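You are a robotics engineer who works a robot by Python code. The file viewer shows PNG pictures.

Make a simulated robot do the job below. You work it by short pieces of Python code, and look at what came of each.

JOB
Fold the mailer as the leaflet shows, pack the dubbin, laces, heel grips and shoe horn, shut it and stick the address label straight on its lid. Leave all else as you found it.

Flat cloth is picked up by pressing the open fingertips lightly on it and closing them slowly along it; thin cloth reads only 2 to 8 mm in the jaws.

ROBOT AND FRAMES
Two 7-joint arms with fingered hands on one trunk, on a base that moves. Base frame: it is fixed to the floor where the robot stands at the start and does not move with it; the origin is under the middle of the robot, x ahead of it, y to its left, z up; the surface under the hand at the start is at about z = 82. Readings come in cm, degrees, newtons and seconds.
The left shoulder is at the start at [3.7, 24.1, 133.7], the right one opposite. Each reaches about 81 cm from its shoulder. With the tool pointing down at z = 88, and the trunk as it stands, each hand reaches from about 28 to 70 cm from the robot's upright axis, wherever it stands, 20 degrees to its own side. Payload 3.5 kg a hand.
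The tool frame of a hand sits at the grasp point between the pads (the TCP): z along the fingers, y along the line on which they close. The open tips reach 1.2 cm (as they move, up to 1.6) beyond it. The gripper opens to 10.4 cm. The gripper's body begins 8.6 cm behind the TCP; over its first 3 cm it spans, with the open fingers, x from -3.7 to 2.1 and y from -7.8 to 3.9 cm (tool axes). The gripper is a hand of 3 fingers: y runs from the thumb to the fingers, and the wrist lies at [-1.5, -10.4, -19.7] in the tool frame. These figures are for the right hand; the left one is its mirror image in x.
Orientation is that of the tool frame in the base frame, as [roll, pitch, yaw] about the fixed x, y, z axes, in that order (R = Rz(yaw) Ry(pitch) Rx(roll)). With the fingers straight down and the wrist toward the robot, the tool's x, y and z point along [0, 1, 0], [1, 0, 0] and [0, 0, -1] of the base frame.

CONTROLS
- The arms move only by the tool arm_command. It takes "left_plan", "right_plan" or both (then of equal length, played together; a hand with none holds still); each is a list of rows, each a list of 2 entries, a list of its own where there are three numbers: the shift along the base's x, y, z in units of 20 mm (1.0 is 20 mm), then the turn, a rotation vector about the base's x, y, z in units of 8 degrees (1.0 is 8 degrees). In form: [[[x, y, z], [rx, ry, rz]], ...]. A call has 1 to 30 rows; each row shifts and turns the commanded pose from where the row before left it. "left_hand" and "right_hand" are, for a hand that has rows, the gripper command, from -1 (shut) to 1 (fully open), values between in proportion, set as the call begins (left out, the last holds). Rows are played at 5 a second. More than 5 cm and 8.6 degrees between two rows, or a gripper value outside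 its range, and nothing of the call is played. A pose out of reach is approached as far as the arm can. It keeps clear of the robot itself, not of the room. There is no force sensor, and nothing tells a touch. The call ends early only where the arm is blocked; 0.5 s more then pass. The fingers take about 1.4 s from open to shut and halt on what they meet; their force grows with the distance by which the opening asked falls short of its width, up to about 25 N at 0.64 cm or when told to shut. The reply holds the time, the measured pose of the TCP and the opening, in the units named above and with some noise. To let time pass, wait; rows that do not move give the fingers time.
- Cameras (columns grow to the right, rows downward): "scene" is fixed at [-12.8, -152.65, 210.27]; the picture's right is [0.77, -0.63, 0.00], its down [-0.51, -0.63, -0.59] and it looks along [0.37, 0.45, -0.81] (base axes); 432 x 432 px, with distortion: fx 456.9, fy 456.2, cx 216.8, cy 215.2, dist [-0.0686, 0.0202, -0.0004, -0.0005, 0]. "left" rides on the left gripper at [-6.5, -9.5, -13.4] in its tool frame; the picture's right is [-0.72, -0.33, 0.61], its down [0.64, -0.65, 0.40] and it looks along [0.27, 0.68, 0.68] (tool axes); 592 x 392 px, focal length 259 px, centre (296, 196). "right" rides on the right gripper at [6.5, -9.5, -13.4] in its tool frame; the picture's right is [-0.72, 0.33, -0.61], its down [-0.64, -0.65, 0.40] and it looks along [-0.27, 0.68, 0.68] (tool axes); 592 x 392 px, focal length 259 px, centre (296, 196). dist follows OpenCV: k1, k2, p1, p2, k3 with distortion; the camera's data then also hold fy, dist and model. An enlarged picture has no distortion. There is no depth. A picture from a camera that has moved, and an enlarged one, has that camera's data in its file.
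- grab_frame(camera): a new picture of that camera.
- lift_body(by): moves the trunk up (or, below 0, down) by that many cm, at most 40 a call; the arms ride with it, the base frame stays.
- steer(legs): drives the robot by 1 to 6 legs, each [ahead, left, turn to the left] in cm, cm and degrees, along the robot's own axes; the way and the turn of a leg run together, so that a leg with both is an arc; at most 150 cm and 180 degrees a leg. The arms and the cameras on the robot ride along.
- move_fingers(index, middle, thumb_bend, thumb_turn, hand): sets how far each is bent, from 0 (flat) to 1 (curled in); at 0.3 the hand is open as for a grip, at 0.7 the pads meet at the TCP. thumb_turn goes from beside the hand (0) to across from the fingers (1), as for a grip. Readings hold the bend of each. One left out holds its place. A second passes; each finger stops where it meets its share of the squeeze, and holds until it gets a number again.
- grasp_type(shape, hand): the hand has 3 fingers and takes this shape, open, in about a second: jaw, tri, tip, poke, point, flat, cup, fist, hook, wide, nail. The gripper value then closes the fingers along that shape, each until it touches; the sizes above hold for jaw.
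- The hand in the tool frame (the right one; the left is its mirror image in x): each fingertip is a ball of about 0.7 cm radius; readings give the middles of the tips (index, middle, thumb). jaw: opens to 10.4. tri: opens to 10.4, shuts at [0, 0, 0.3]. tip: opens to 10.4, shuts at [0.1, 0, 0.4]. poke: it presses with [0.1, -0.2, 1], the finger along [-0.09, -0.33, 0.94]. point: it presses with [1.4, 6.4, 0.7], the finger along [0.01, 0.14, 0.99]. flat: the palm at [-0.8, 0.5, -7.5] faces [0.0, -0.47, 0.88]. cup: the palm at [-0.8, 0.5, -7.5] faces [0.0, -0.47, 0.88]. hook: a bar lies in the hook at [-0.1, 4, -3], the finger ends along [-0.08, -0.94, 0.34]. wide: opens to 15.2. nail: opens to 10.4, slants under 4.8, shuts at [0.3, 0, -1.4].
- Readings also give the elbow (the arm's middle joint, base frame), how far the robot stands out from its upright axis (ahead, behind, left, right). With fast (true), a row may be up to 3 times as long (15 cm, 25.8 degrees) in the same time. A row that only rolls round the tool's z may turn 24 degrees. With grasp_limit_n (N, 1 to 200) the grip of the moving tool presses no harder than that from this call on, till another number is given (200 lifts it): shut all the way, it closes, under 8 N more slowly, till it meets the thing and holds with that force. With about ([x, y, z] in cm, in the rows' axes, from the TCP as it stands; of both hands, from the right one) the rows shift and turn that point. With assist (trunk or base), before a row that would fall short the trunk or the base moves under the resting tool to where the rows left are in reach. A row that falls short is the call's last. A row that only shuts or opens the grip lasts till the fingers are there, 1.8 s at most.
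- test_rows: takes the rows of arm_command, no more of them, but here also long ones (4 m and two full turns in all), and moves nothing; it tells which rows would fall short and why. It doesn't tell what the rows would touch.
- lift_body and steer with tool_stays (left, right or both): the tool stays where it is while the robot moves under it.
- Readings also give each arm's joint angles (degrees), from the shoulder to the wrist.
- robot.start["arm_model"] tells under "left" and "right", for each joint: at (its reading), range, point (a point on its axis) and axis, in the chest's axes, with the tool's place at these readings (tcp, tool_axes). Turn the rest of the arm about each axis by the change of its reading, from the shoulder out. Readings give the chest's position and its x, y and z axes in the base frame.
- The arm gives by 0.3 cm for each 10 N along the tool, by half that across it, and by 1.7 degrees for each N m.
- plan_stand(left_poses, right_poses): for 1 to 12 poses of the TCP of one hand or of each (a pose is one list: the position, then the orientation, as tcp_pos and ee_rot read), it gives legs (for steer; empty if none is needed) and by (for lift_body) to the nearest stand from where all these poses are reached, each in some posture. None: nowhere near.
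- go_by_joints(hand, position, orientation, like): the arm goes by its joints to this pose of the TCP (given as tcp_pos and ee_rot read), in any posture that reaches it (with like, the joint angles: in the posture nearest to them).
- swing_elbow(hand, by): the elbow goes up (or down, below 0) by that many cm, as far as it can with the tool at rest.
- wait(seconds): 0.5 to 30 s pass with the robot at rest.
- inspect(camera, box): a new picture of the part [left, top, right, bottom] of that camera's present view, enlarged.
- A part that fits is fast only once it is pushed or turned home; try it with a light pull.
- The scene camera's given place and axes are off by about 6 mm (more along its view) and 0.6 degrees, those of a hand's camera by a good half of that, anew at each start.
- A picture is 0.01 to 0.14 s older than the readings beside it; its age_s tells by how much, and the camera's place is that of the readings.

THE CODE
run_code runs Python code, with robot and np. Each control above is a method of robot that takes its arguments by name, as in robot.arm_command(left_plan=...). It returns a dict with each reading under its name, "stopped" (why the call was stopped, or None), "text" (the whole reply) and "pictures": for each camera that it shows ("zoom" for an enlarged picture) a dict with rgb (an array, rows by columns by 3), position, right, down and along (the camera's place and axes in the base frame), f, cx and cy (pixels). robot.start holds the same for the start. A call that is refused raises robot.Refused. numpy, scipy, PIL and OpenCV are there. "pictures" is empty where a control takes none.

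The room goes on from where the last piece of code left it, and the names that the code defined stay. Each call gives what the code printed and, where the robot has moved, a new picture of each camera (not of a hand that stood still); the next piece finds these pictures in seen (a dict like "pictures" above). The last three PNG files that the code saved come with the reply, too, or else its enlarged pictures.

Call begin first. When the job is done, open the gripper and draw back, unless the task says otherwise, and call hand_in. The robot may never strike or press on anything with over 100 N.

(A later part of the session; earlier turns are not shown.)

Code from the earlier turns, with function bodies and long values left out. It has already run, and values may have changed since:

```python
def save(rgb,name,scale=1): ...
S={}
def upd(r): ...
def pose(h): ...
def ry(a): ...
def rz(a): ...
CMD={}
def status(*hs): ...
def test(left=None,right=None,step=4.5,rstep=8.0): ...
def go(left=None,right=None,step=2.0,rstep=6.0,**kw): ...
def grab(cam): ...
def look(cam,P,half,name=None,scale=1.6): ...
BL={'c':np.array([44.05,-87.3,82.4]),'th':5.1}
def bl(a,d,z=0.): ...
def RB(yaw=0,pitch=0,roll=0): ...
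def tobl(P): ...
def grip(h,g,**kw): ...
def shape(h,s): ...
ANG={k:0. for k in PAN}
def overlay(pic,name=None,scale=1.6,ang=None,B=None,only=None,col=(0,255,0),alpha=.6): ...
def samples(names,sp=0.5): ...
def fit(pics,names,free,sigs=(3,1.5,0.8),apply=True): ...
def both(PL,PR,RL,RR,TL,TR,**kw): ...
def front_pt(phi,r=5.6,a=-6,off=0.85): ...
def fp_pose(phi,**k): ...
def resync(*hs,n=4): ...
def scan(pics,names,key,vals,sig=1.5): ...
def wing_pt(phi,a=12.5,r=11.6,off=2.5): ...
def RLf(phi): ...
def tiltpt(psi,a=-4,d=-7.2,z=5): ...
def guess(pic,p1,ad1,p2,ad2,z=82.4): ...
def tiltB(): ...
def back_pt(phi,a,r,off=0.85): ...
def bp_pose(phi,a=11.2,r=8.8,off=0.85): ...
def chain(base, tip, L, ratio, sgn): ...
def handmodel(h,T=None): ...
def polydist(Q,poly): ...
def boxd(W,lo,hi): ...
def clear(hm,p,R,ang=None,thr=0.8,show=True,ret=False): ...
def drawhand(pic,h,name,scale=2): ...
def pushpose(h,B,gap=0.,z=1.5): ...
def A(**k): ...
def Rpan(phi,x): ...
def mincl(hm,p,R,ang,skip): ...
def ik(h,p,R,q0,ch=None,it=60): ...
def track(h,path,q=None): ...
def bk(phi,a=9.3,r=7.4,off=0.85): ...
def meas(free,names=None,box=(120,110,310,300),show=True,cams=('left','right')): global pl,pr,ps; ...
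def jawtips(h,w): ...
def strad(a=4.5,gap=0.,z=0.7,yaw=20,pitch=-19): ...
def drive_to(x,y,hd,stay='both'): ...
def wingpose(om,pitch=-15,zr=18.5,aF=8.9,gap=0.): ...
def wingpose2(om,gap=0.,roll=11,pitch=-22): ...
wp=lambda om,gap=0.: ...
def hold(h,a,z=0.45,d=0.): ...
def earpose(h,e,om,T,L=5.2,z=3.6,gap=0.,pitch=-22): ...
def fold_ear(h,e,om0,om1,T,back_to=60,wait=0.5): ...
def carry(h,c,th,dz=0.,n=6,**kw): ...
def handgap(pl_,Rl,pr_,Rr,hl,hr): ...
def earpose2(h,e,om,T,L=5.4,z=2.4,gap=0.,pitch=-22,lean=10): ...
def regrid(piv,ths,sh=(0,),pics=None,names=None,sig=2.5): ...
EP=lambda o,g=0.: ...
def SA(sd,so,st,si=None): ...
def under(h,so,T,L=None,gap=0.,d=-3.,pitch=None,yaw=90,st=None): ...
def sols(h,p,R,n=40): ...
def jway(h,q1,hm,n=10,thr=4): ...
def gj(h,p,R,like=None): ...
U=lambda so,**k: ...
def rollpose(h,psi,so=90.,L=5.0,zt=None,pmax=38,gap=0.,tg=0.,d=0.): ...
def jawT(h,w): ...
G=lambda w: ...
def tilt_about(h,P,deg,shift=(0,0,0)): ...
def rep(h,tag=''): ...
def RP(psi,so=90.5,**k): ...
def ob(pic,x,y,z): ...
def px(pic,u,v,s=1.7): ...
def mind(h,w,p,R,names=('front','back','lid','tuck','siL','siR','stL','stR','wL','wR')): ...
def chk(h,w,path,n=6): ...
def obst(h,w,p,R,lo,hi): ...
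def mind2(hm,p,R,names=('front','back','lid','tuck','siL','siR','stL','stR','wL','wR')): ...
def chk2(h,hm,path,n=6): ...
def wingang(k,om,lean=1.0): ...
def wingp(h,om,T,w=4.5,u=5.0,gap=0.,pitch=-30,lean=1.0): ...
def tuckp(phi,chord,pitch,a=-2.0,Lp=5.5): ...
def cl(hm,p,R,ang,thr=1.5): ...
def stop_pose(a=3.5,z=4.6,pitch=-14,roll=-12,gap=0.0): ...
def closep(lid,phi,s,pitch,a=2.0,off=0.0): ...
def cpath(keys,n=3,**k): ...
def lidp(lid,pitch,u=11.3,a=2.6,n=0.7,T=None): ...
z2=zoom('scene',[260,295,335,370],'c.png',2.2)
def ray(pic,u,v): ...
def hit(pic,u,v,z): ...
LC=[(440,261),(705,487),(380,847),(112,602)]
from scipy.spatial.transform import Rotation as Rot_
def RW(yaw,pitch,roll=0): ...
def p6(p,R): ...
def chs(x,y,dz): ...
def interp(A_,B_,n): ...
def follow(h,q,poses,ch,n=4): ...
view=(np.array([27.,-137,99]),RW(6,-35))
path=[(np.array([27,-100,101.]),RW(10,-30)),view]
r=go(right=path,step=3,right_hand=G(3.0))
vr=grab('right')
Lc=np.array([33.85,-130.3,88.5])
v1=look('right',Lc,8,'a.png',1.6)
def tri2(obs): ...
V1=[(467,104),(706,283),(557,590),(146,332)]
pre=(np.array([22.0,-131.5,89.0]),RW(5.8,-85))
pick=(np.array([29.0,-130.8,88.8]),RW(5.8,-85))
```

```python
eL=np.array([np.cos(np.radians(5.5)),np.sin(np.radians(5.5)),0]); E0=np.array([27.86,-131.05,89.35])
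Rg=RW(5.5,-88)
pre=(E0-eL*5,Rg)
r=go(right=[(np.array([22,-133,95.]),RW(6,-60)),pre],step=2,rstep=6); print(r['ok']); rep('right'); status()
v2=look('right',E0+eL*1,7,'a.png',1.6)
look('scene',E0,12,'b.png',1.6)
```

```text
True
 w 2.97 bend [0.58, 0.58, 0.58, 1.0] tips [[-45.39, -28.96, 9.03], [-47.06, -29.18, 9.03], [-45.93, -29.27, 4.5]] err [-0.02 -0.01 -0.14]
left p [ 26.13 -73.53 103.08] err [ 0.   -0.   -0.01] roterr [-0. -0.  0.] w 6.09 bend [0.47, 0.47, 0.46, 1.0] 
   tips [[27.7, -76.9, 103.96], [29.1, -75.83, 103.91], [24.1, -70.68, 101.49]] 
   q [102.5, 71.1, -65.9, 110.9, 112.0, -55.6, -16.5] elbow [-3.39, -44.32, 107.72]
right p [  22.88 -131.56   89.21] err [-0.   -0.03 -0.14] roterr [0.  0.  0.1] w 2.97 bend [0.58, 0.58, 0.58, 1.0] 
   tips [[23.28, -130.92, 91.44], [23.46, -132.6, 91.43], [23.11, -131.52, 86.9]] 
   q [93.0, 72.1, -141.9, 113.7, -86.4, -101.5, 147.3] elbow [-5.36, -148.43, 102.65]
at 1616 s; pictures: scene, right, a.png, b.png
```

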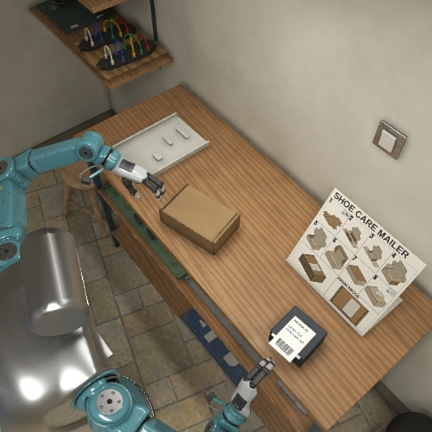

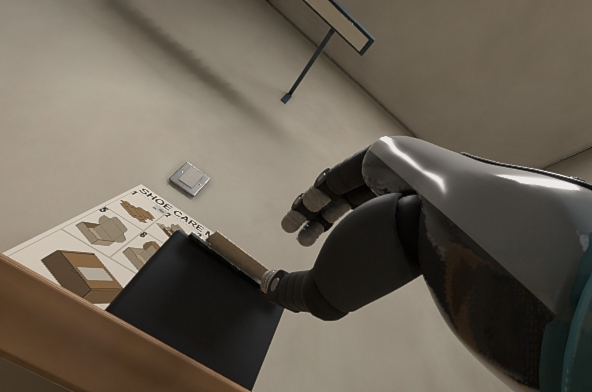

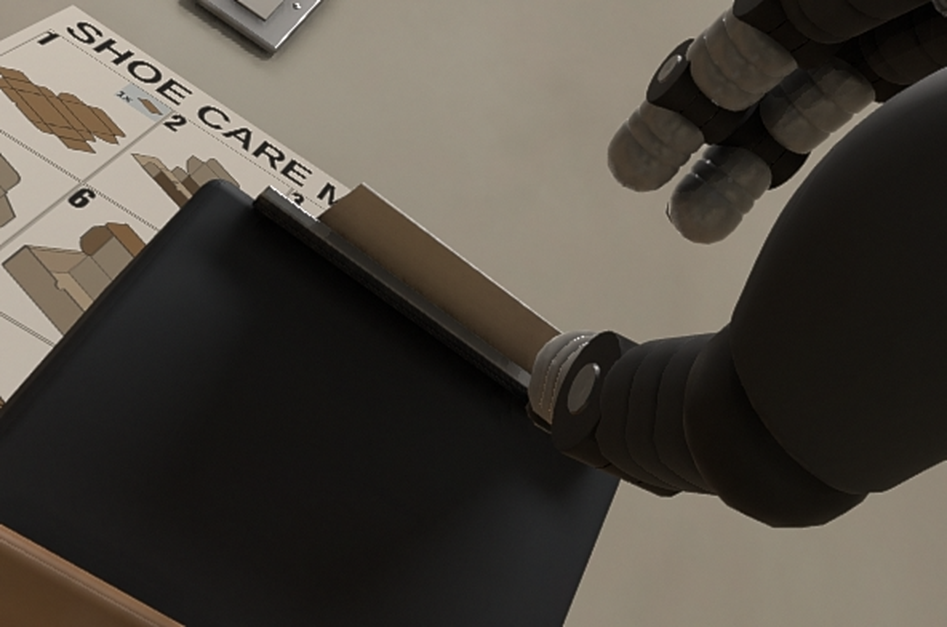

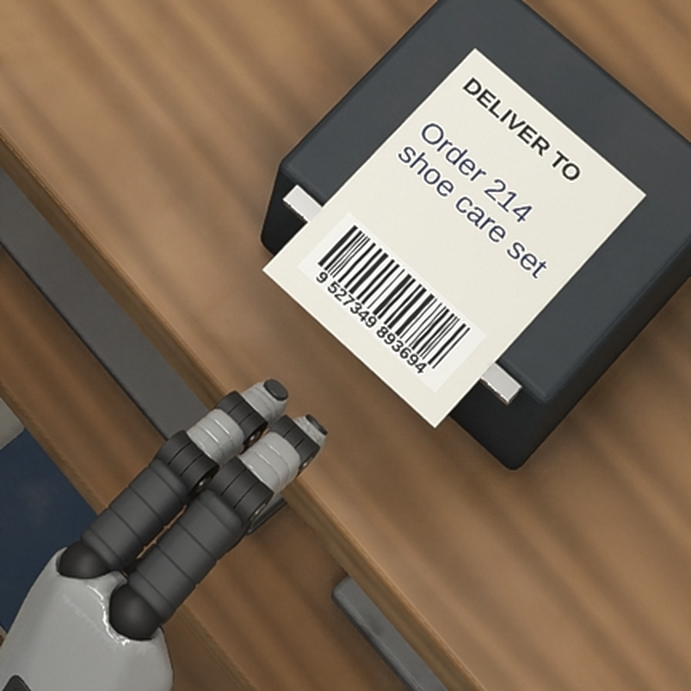

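```python
P,e=tri2([(v2,361,183,1.6),(v1,146,332,1.6)]); print(np.round(P,2),e)
P,e=tri2([(v2,361,183,1.6),(z2,112,602,2.2),(v1,146,332,1.6)]); print(np.round(P,2),e)
P2,e=tri2([(v2,271,187,1.6),(v1,181,227,1.6)]); print(np.round(P2,2),e)
tgt=E0+eL*0.75+np.array([0,0,0.1])
r=go(right=[(tgt-eL*2,Rg),(tgt,Rg)],step=0.8,right_hand=G(1.8)); print(r['ok']); status()
v3=look('right',E0+eL*1,5,'a.png',1.6)
look('scene',E0+eL*3,9,'b.png',1.8)
```

```text
[  27.24 -127.31   89.53] [0.01, 0.01]
[  27.34 -127.3    89.54] [0.04, 0.08, 0.08]
[  29.51 -125.96   89.44] [0.03, 0.03]
True
left p [ 26.14 -73.52 103.06] err [ 0.01  0.01 -0.03] roterr [-0. -0.  0.] w 6.09 bend [0.47, 0.47, 0.46, 1.0] 
   tips [[27.71, -76.89, 103.94], [29.11, -75.82, 103.89], [24.11, -70.67, 101.47]] 
   q [102.6, 71.1, -65.8, 111.0, 112.0, -55.8, -16.4] elbow [-3.71, -44.36, 108.01]
right p [  28.76 -130.97   89.54] err [0.15 0.01 0.09] roterr [-0.  -0.   0.2] w 1.71 bend [0.63, 0.64, 0.64, 1.0] 
   tips [[29.14, -130.31, 91.12], [29.33, -132.07, 91.15], [29.01, -130.95, 87.86]] 
   q [81.6, 69.5, -120.7, 106.5, -83.7, -91.2, 149.3] elbow [-4.29, -147.73, 100.46]
at 1618 s; pictures: scene, right, a.png, b.png
```

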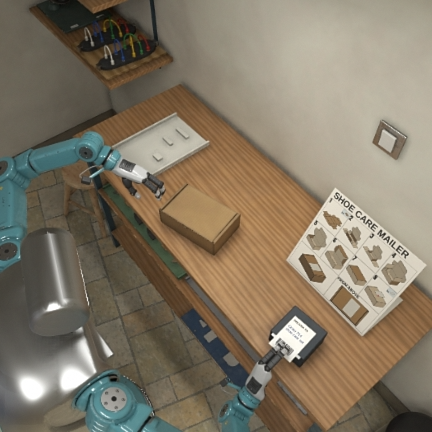

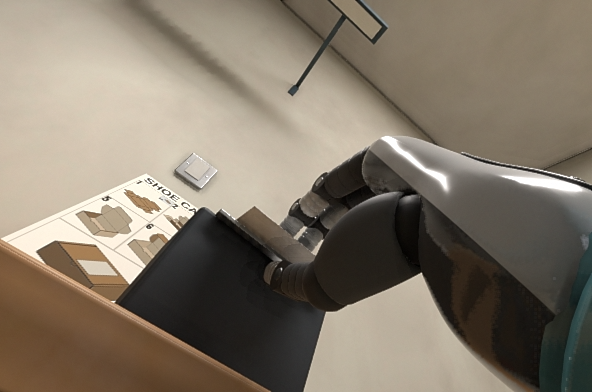

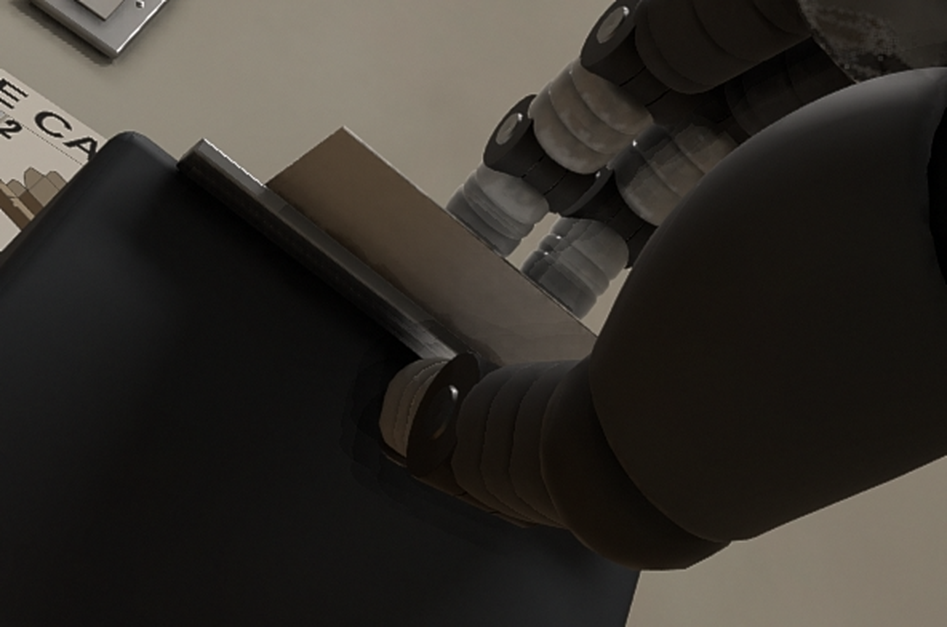

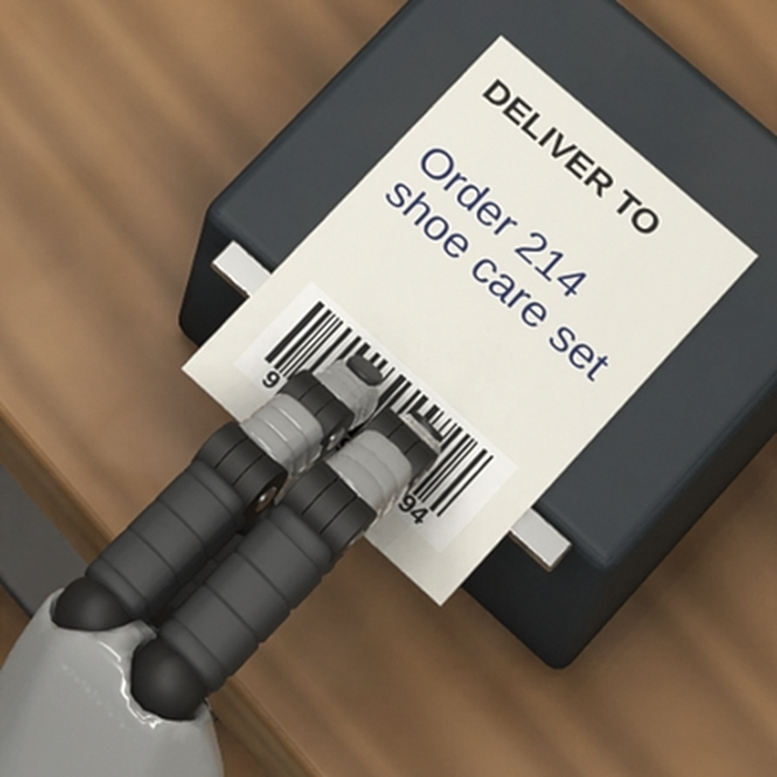

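```python
tgt=tgt-eL*0.3
r=go(right=[(tgt,Rg)],step=0.3)
grip('right',-1,grasp_limit_n=12); status()
v3=look('right',E0+eL*1,5,'a.png',1.4)
r=go(right=[(tgt+np.array([0,0,0.5]),Rg)],step=0.2); rep('right')
v4=look('right',E0+eL*1,5,'b.png',1.4)
look('scene',E0+eL*3,9,'c.png',1.8)
```

```text
left p [ 26.15 -73.51 103.06] err [ 0.02  0.02 -0.03] roterr [-0.  -0.   0.1] w 6.09 bend [0.47, 0.47, 0.46, 1.0] 
   tips [[27.73, -76.88, 103.94], [29.12, -75.81, 103.89], [24.11, -70.67, 101.47]] 
   q [102.6, 71.1, -65.8, 111.0, 112.0, -55.7, -16.4] elbow [-3.26, -44.5, 107.74]
right p [  28.48 -131.03   89.5 ] err [ 0.17 -0.02  0.05] roterr [ 0. -0. -0.] w 0.07 bend [0.7, 0.7, 0.71, 1.0] 
   tips [[28.78, -130.38, 89.99], [28.92, -132.09, 90.11], [28.69, -131.06, 88.94]] 
   q [81.7, 69.9, -120.8, 106.8, -83.9, -91.2, 149.3] elbow [-4.6, -147.45, 100.56]
 w 0.03 bend [0.7, 0.71, 0.71, 1.0] tips [[-46.36, -23.4, 7.99], [-47.9, -23.8, 8.09], [-46.84, -23.76, 6.93]] err [-0.08  0.13 -0.06]
at 1622 s; pictures: scene, right, a.png, b.png, c.png
```

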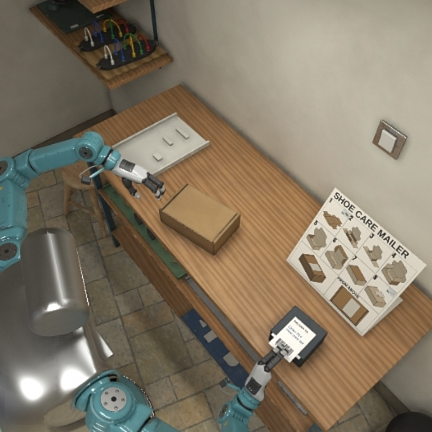

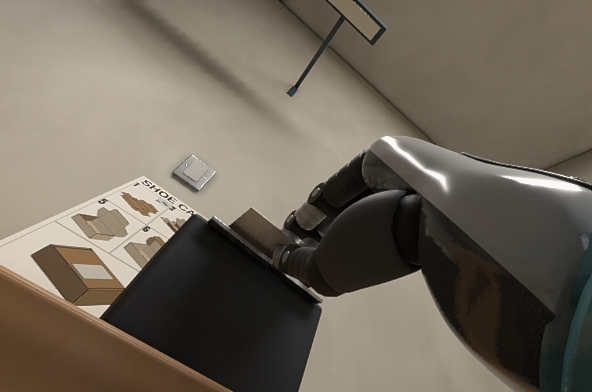

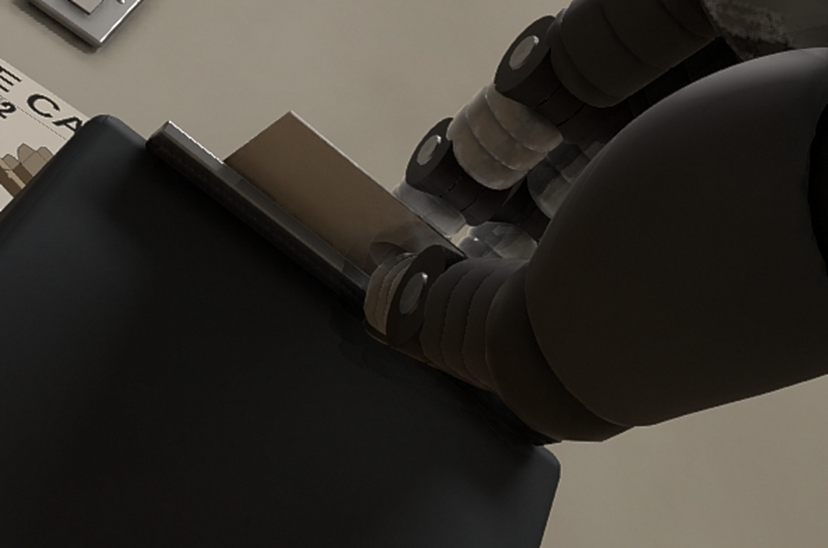

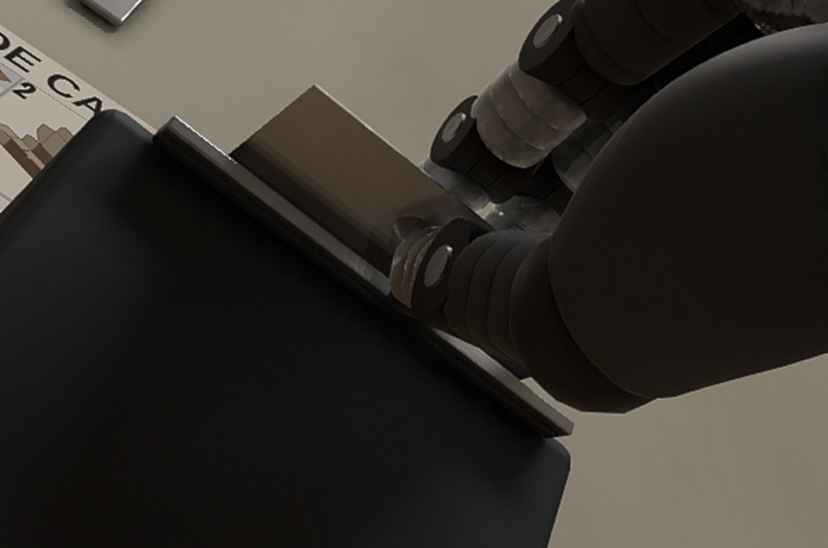

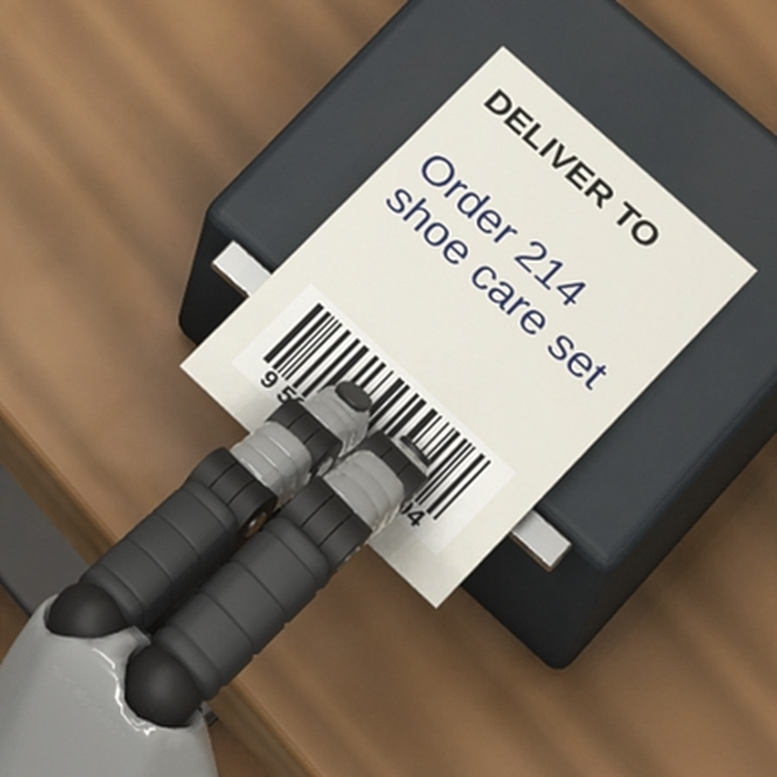

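```python
r=go(right=[(tgt+np.array([0,0,2.0])-eL*0.5,Rg),(tgt+np.array([0,0,6.0])-eL*2,Rg)],step=0.6); rep('right'); print(S['right_joint angles'])
p,R=pose('right')
h1=look('right',p+R[:,2]*4,9,'a.png',1.6)
s1=look('scene',p+R[:,2]*4,10,'b.png',1.8)
l1=look('left',p+R[:,2]*4,14,'c.png',1.4)
```

```text
w 0.01 bend [0.7, 0.7, 0.71, 1.0] tips [[-45.99, -25.53, 13.51], [-47.56, -25.89, 13.64], [-46.51, -25.85, 12.47]] err [-0.03  0.02 -0.02]
[86.3, 81.0, -117.6, 120.0, -84.7, -82.7, 145.5]
at 1625 s; pictures: scene, right, a.png, b.png, c.png
```

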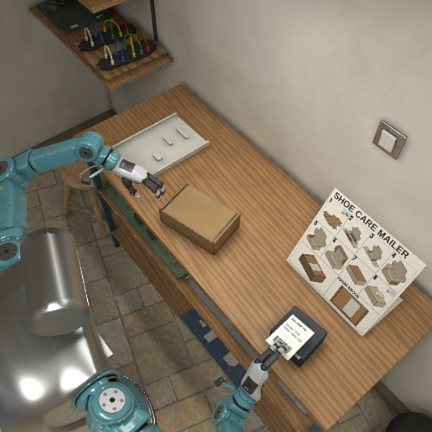

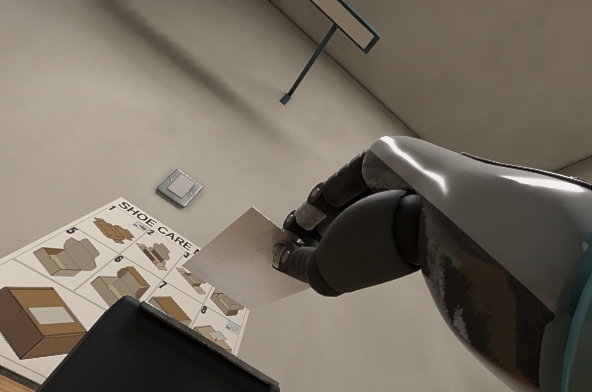

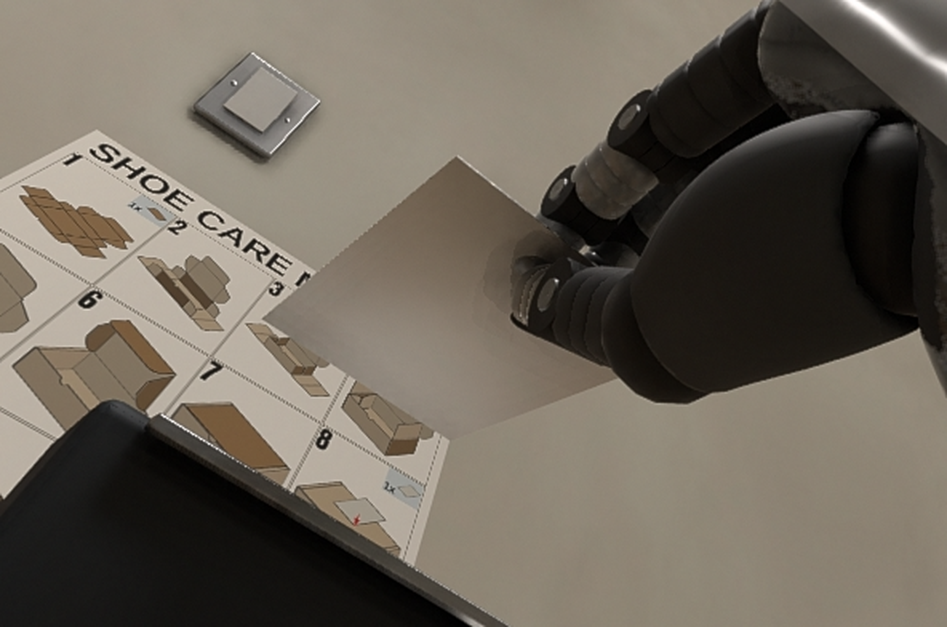

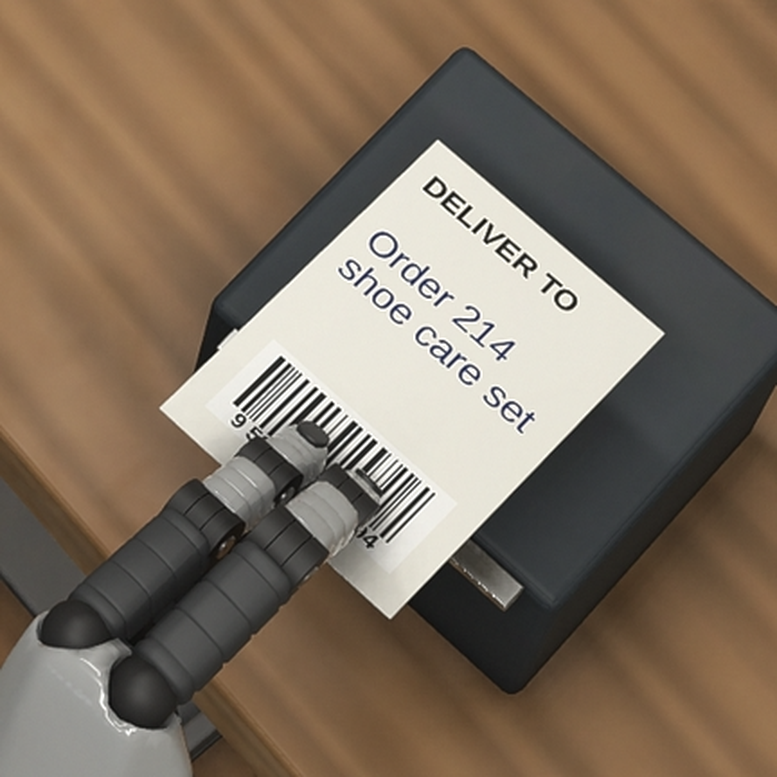

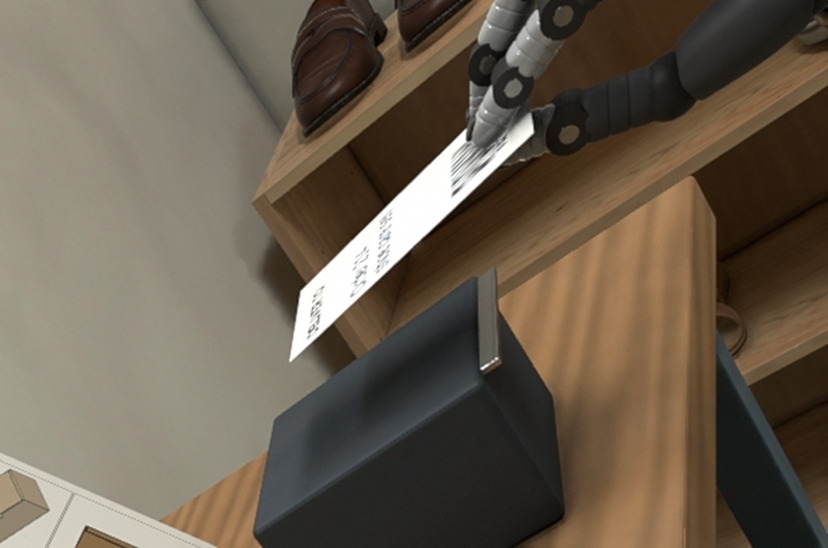

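```python
from scipy.optimize import least_squares
LW,LH=7.62,11.43
LM=np.array([[LH/2,LW/2,0],[LH/2,-LW/2,0],[-LH/2,-LW/2,0],[-LH/2,LW/2,0]])  # BL,BR,FR,FL (x away, y left)
def labfit(obs,c0_,yaw0=5):
    def res(x):
        Rm=Rot_.from_euler('xyz',x[3:],degrees=True).as_matrix(); P=x[:3]+LM@Rm.T; out=[]
        for pic,s,wt,pts in obs:
            for i,uv in pts.items():
                o,d=ray(pic,(uv[0]+.5)/s-.5,(uv[1]+.5)/s-.5); v=P[i]-o; out+=list(wt*(v-d*(v@d)))
        return out
    o=least_squares(res,np.r_[c0_,0,10,yaw0]); x=o.x
    return x[:3],Rot_.from_euler('xyz',x[3:],degrees=True).as_matrix(),x[3:],np.abs(o.fun).max()
cL,RLb,eul,e=labfit([(h1,1.6,1,{3:(457,156),0:(262,319),1:(453,438)}),(s1,1.8,0.7,{0:(437,140),1:(665,333),2:(390,618),3:(160,407)})],p+R[:,2]*4)
print(np.round(cL,2),np.round(eul,2),e)
cT=R.T@(cL-p); RT=R.T@RLb; print(np.round(cT,2),np.round(RT,3)); print(np.round(cT+LM@RT.T,2))
cL2,RLb2,eul2,e2=labfit([(h1,1.6,1,{3:(457,156),0:(262,319),1:(453,438)})],cL); print(np.round(cL2,2),np.round(eul2,2),e2)
```

```text
[  31.24 -130.76   95.06] [-2.27  7.73  5.06] 0.046549931016691914
[-0.   -0.2   4.94] [[-0.01  1.    0.04]
 [-0.1  -0.04  0.99]
 [ 0.99  0.    0.1 ]]
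[[ 3.76 -0.92 10.64]
 [-3.85 -0.62 10.61]
 [-3.77  0.52 -0.76]
 [ 3.85  0.22 -0.74]]
[  31.07 -130.74   94.97] [-2.44  7.31  5.09] 3.148592497836944e-12
at 1625 s; pictures: none, as the robot has not moved
```

```python
ANG.update(lid=91.8,tuck=90)
def lidz(d): return 7.33-(7.2-d)*np.tan(np.radians(1.8))
def labpose(tilt,h=0.0,a=-2.0,dfar=5.72,yaw=0.0):
    Rl_=rz(BL['th']+yaw)@ry(tilt)
    far=bl(a,dfar,lidz(dfar)+h); c=far-Rl_@np.array([LH/2,0,0])
    R=Rl_@RT.T; return (c-R@cT,R)
hrc=handmodel('right',np.array([[0.6,0.55,0.35],[-1.1,0.6,0.37],[0,-0.55,0.27]]))
hro=handmodel('right',np.array([[0.6,2.0,0.35],[-1.1,2.0,0.37],[0,-0.9,0.27]]))
for t in (12,15,18,22):
    p_,R_=labpose(t); print(t,np.round(tobl(p_),2),np.round(np.degrees(np.arcsin(-R_[2,2])),1),cl(hrc,p_,R_,A(),3.0))
p,R=pose('right')
pathR=[(p+np.array([-2,10,3]),R),labpose(14,h=7),labpose(17,h=1.5),labpose(17,h=0)]
print(test(right=pathR)); track('right',pathR)
shape('left','poke'); print(S['left_fingertips'],S['left_bend'])
```

```text
12 [-2.02 -4.76  9.21] 6.3 {'front': -0.4, 'lid': 0.1, 'tuck': 0.1, 'TABLE': 2.5}
15 [-2.02 -4.64  9.75] 9.3 {'front': 0.3, 'lid': 0.7, 'tuck': 0.7}
18 [-2.02 -4.5  10.29] 12.3 {'front': 1.0, 'lid': 1.4, 'tuck': 1.4}
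22 [-2.02 -4.26 11.  ] 16.3 {'front': 1.9, 'lid': 2.3, 'tuck': 2.3}
every row is in reach
right fingertips at the last pose, as now bent (base frame): [[36.9, -82.3, 92.9], [37.3, -84.0, 93.0], [36.7, -83.0, 92.0]]
   [  86.   71. -116.  135.  -78.  -88.  122.] 0.0 elbow [  -4. -148.  102.]
   [ 86.  -2. -99.  84. -49. -82. 108.] 0.0 elbow [  13. -116.   97.]
   [  82.   -3. -101.   79.  -50.  -82.  111.] 0.0 elbow [  12. -116.   95.]
   [  81.   -3. -102.   77.  -51.  -82.  113.] 0.0 elbow [  12. -116.   94.]
[[-0.13, 0.36, 0.43], [0.94, -0.34, -4.05], [-1.16, 0.09, -3.57]] [0.68, 0.89, 1.0, 0.91]
at 1627 s; pictures: scene, left
```

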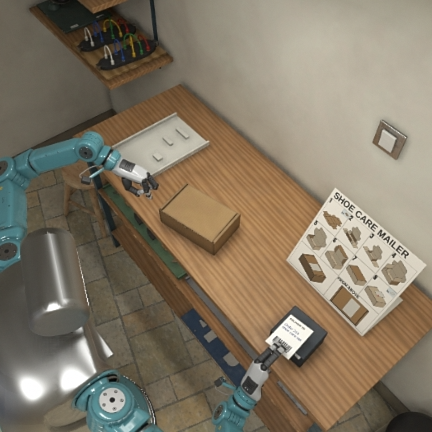

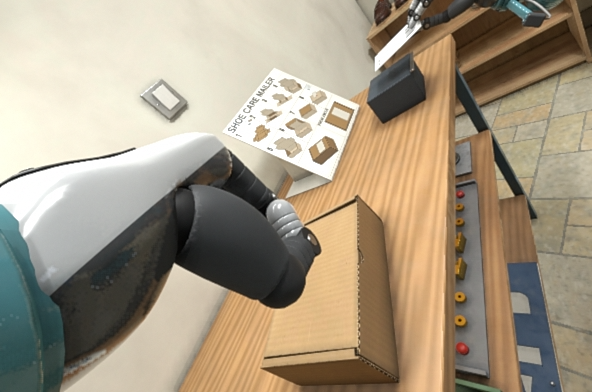

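```python
sb=look('scene',bl(0,0,5),14,'a.png',2.2)
lb=look('left',bl(0,0,5),15,'b.png',1.8)
overlay(sb,'c.png',scale=2.2,only=['lid','stL','stR','front','soR'])
```

```text
at 1627 s; pictures: a.png, b.png, c.png
```

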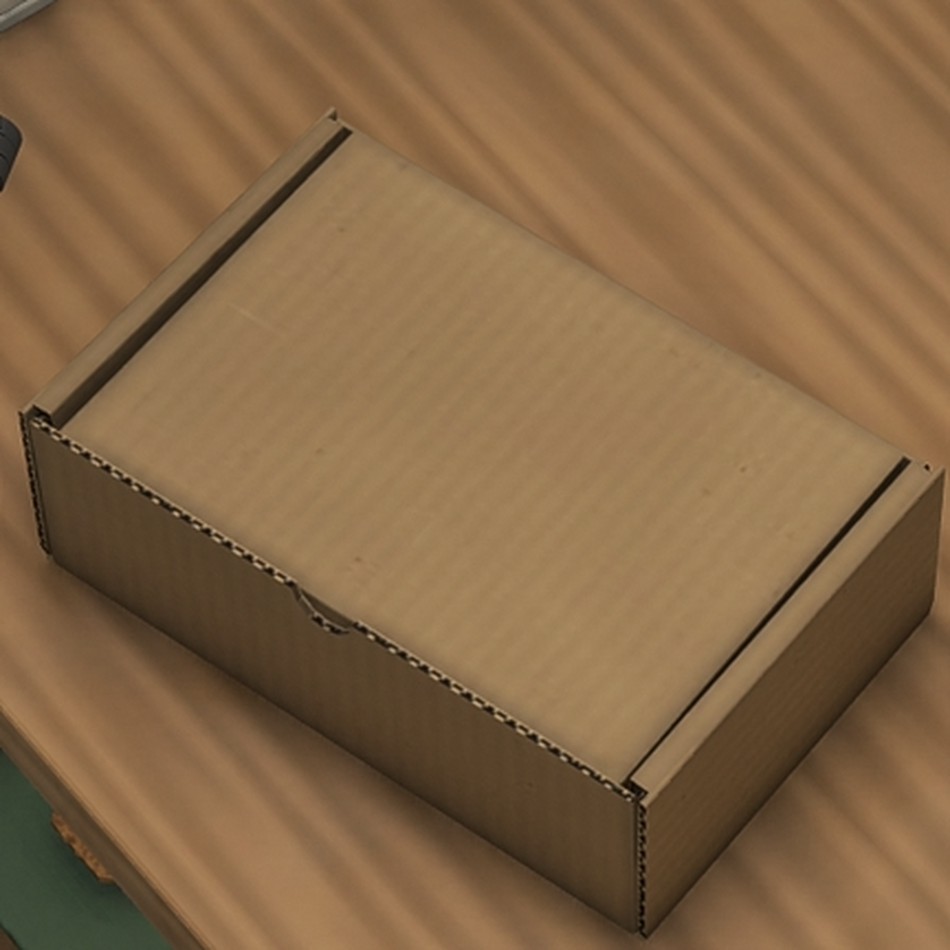

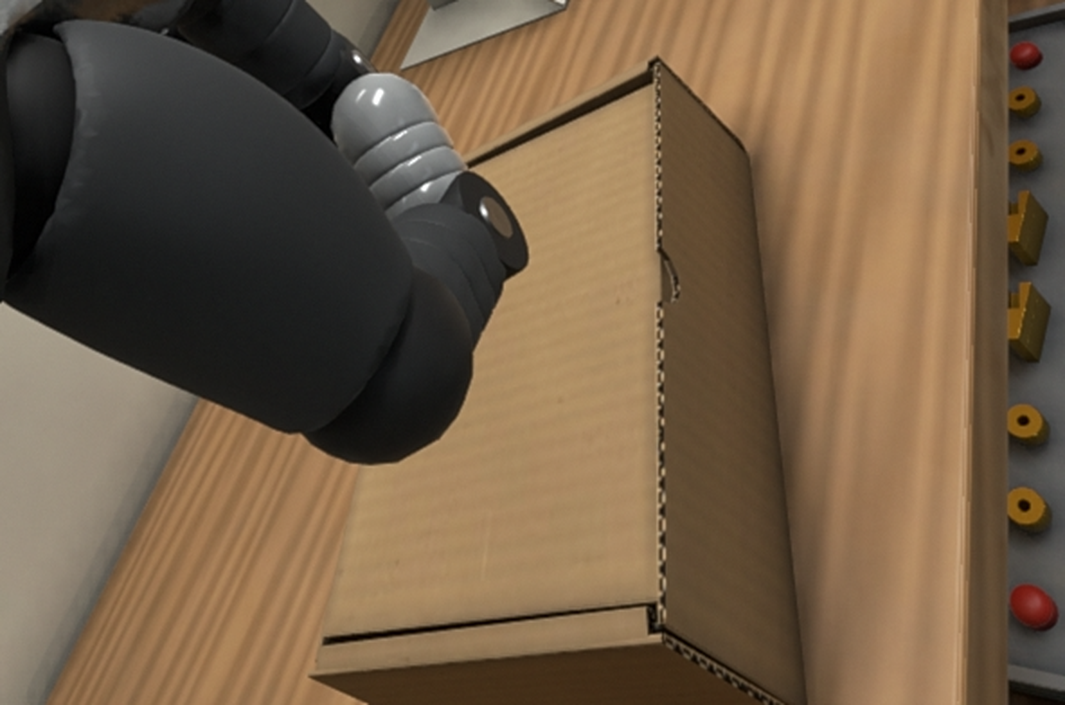

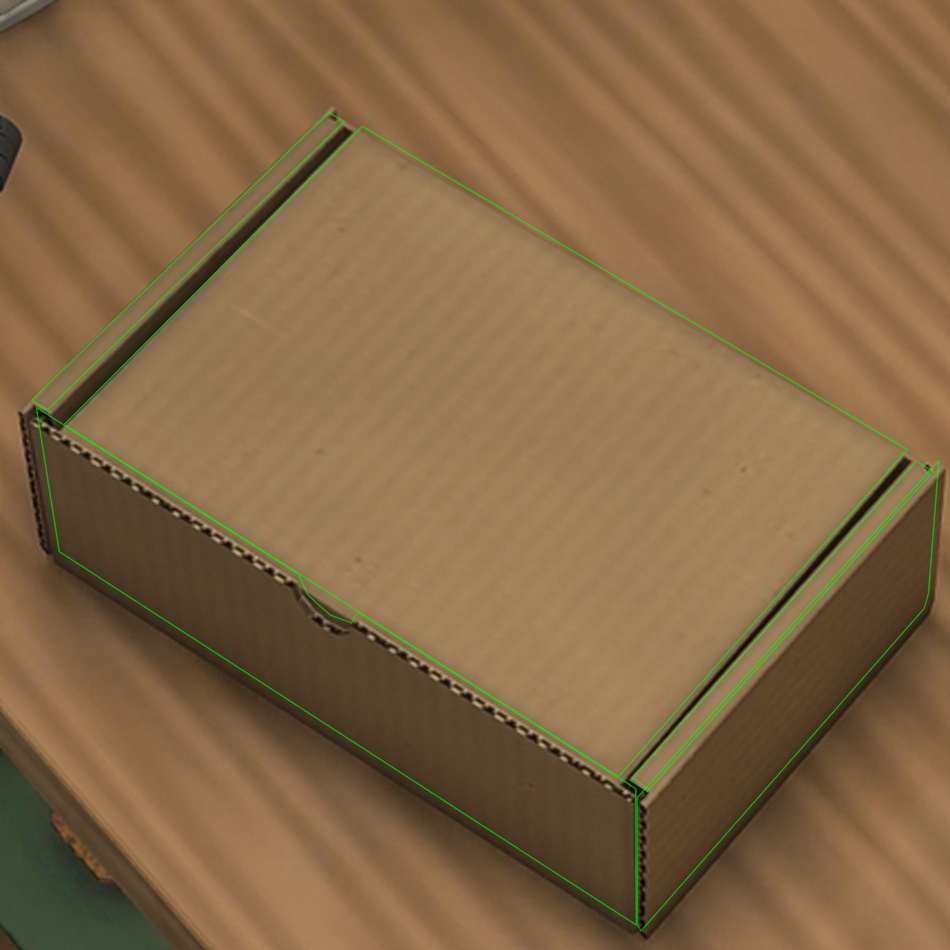

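```python
BM=np.array([[7.3,11.45,0],[7.3,-11.45,0],[-7.3,-11.45,0],[-7.3,11.45,0]])
def boxfit(obs,z=None):
    def res(x):
        P=np.array([x[0],x[1],x[2] if z is None else z])+BM@rz(x[3]).T; out=[]
        for pic,s,wt,pts in obs:
            for i,uv in pts.items():
                o,d=ray(pic,(uv[0]+.5)/s-.5,(uv[1]+.5)/s-.5); v=P[i]-o; out+=list(wt*(v-d*(v@d)))
        return out
    o=least_squares(res,[40.4,-80,89.7,14]); return np.round(o.x,2),round(np.abs(o.fun).max(),2)
oS=(sb,2.2,1,{0:(332,108),1:(945,470),2:(644,806),3:(20,413)}); oL=(lb,1.8,1,{2:(657,57),3:(662,641),0:(311,676)})
print(boxfit([oS,oL]),boxfit([oS],89.7),boxfit([oL]))
x,_=boxfit([oS,oL]); BL['c']=np.array([x[0],x[1],82.4]); BL['th']=float(x[3])
pL,RL=pose('left')
TPk=np.array([-0.13,0.36,0.43]); Rk=RB(-65,-35)
def pokep(a,d,h,R=None): 
    R=Rk if R is None else R
    return (bl(a,d,lidz(d)+0.72+h)-R@TPk,R)
print(test(left=[pokep(12,4.8,8),pokep(-2,4.8,5),pokep(-2,4.8,0)]))
r=go(left=[pokep(13,4.8,8)],step=2.5); print(r['ok'])
p,R=pose('right')
r=go(right=[(p+np.array([-2,10,3]),R),labpose(14,h=7),labpose(18,h=3)],step=2.0,rstep=4); print(r['ok']); rep('right')
p,R=pose('right')
h1=look('right',p+R[:,2]*4,9,'a.png',1.6)
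s1=look('scene',bl(0,0,7),14,'b.png',2.2)
l1=look('left',bl(-2,0,9),11,'c.png',1.6)
```

```text
(array([ 40.44, -79.92,  89.42,  14.13]), np.float64(0.07)) (array([ 40.34, -80.05,  89.7 ,  14.07]), np.float64(0.06)) (array([ 40.45, -79.97,  89.36,  14.16]), np.float64(0.04))
every row is in reach
left fingertips at the last pose, as now bent (base frame): [[45.6, -80.8, 90.3], [44.5, -77.5, 93.7], [43.1, -79.4, 93.4]]
True
True
 w 0.01 bend [0.7, 0.7, 0.71, 1.0] tips [[-1.66, -4.16, 14.01], [-3.31, -4.22, 13.97], [-2.23, -4.51, 13.03]] err [-0.21 -0.13  0.24]
at 1637 s; pictures: scene, right, left, a.png, b.png, c.png
```

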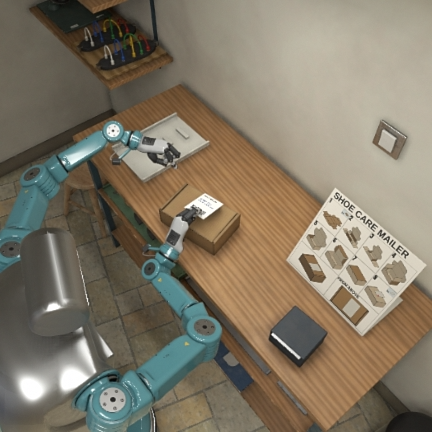

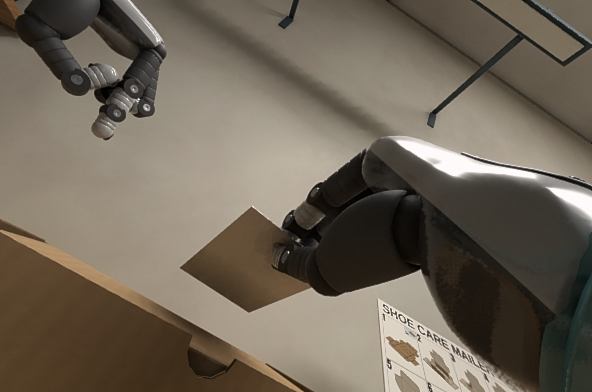

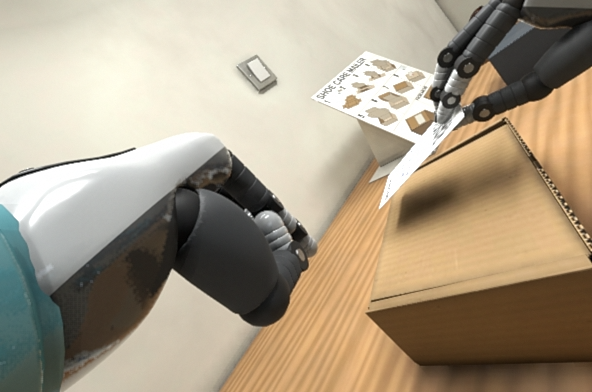

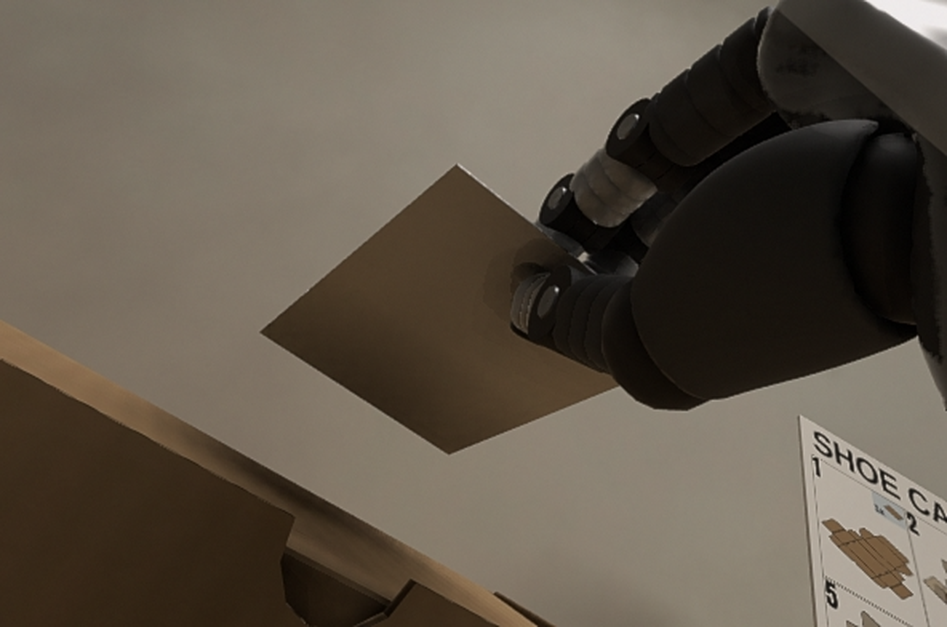

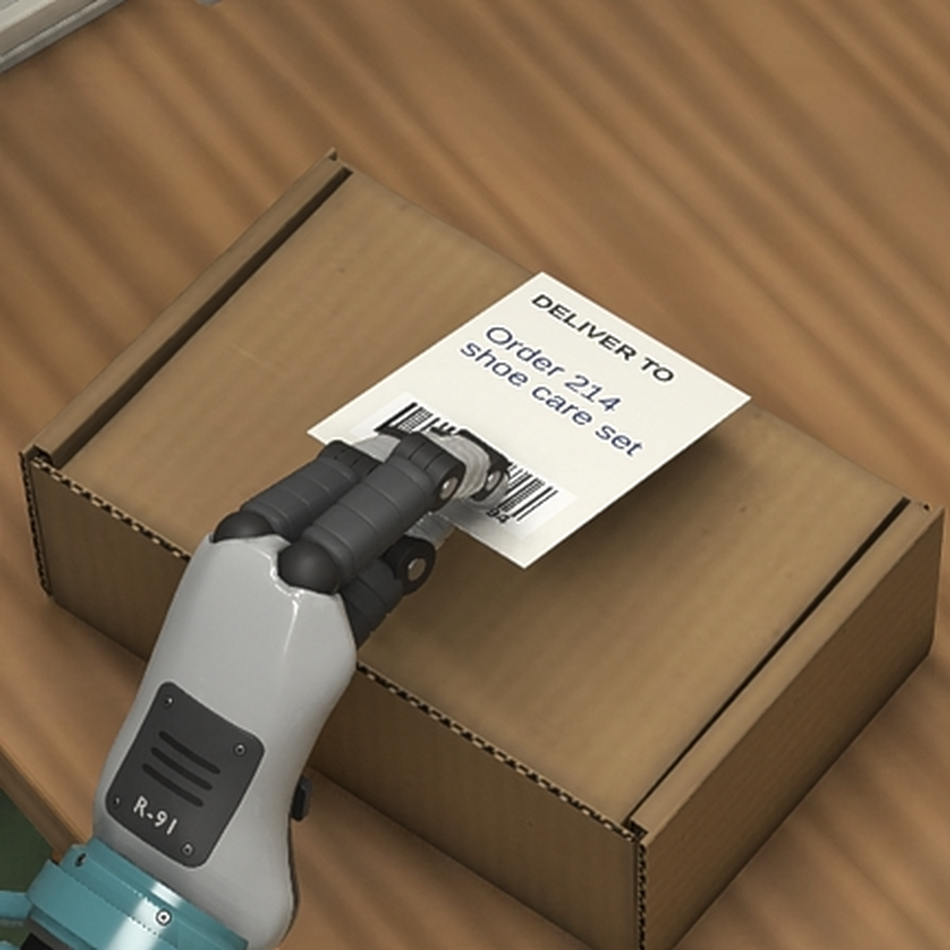

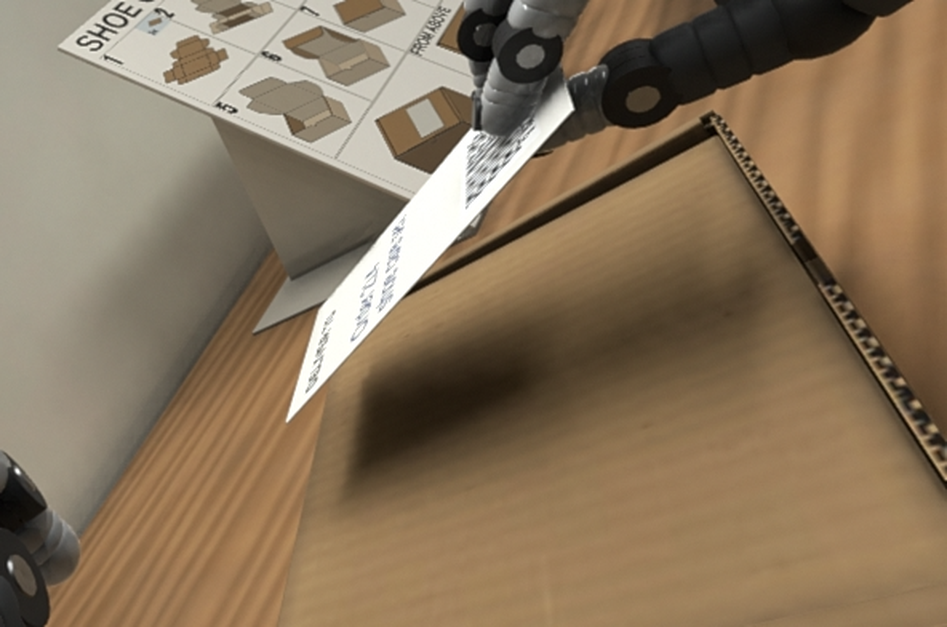

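```python
oh=(h1,1.6,1,{3:(457,164),0:(260,332),1:(450,455)}); os_=(s1,2.2,1,{0:(542,272),1:(751,397),2:(524,569),3:(307,434)}); ol=(l1,1.6,1,{0:(286,422),1:(319,310),3:(574,111)})
for obs in ([oh,os_,ol],[os_,ol],[oh,os_]):
    cL,RLb,eul,e=labfit(obs,p+R[:,2]*4,14)
    print(np.round(eul,2),round(e,2),'yaw-th',round(eul[2]-BL['th'],2),[np.round(tobl(x),2).tolist() for x in cL+LM@RLb.T])
cL,RLb,eul,e=labfit([oh,os_,ol],p+R[:,2]*4,14)
pa,Ra=pose('right'); print(np.round(Ra.T@(cL-pa),2),cT)
```

```text
[ 0.96 18.79 14.39] 0.16 yaw-th 0.26 [[1.61, 5.31, 10.28], [-6.01, 5.31, 10.16], [-6.06, -5.51, 13.84], [1.56, -5.51, 13.96]]
[ 1.28 18.66 14.71] 0.09 yaw-th 0.58 [[1.66, 5.25, 10.44], [-5.96, 5.27, 10.28], [-6.06, -5.56, 13.94], [1.55, -5.58, 14.1]]
[ 0.67 18.81 14.4 ] 0.12 yaw-th 0.27 [[1.65, 5.31, 10.16], [-5.97, 5.32, 10.07], [-6.02, -5.5, 13.76], [1.6, -5.51, 13.84]]
[-0.05 -0.48  4.73] [-0.   -0.2   4.94]
at 1637 s; pictures: none, as the robot has not moved
```

```python
ea=bl(1,0,0)-bl(0,0,0); ed=bl(0,1,0)-bl(0,0,0); ez=np.array([0,0,1.0])
def lidz(d): return 7.1-(7.2-d)*np.tan(np.radians(1.8))
pc,Rc=labpose(18,h=3+0.23)  # about the present command
pc,Rc=CMD['right'][0].copy(),CMD['right'][1].copy()
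dl=ea*0.2+ed*0.42
Rn=Rot_.from_rotvec(np.radians(-0.3)*ez).as_matrix()@Rot_.from_rotvec(np.radians(-0.8)*ed).as_matrix()@Rc
r=go(right=[(pc+dl+ea*0.03-ez*2.2,Rn)],step=0.6); rep('right')
r=go(left=[pokep(4,4.9,5),pokep(-2,4.9,3.0)],step=1.5); rep('left')
p,R=pose('right')
h1=look('right',p+R[:,2]*5,9,'a.png',1.6)
s1=look('scene',bl(0,0,7),14,'b.png',2.2)
l1=look('left',bl(-2,0,9),9,'c.png',1.6)
```

```text
w 0.01 bend [0.7, 0.7, 0.71, 1.0] tips [[-1.37, -3.56, 11.6], [-3.02, -3.63, 11.57], [-1.95, -3.92, 10.62]] err [-0.15  0.05  0.04]
 w 0.0 bend [0.71, 0.93, 1.0, 1.0] tips [[-1.87, 4.81, 10.62], [1.41, 4.43, 14.49], [0.51, 3.25, 14.02]] err [-0.22  0.15 -0.06]
at 1643 s; pictures: scene, right, left, a.png, b.png, c.png
```

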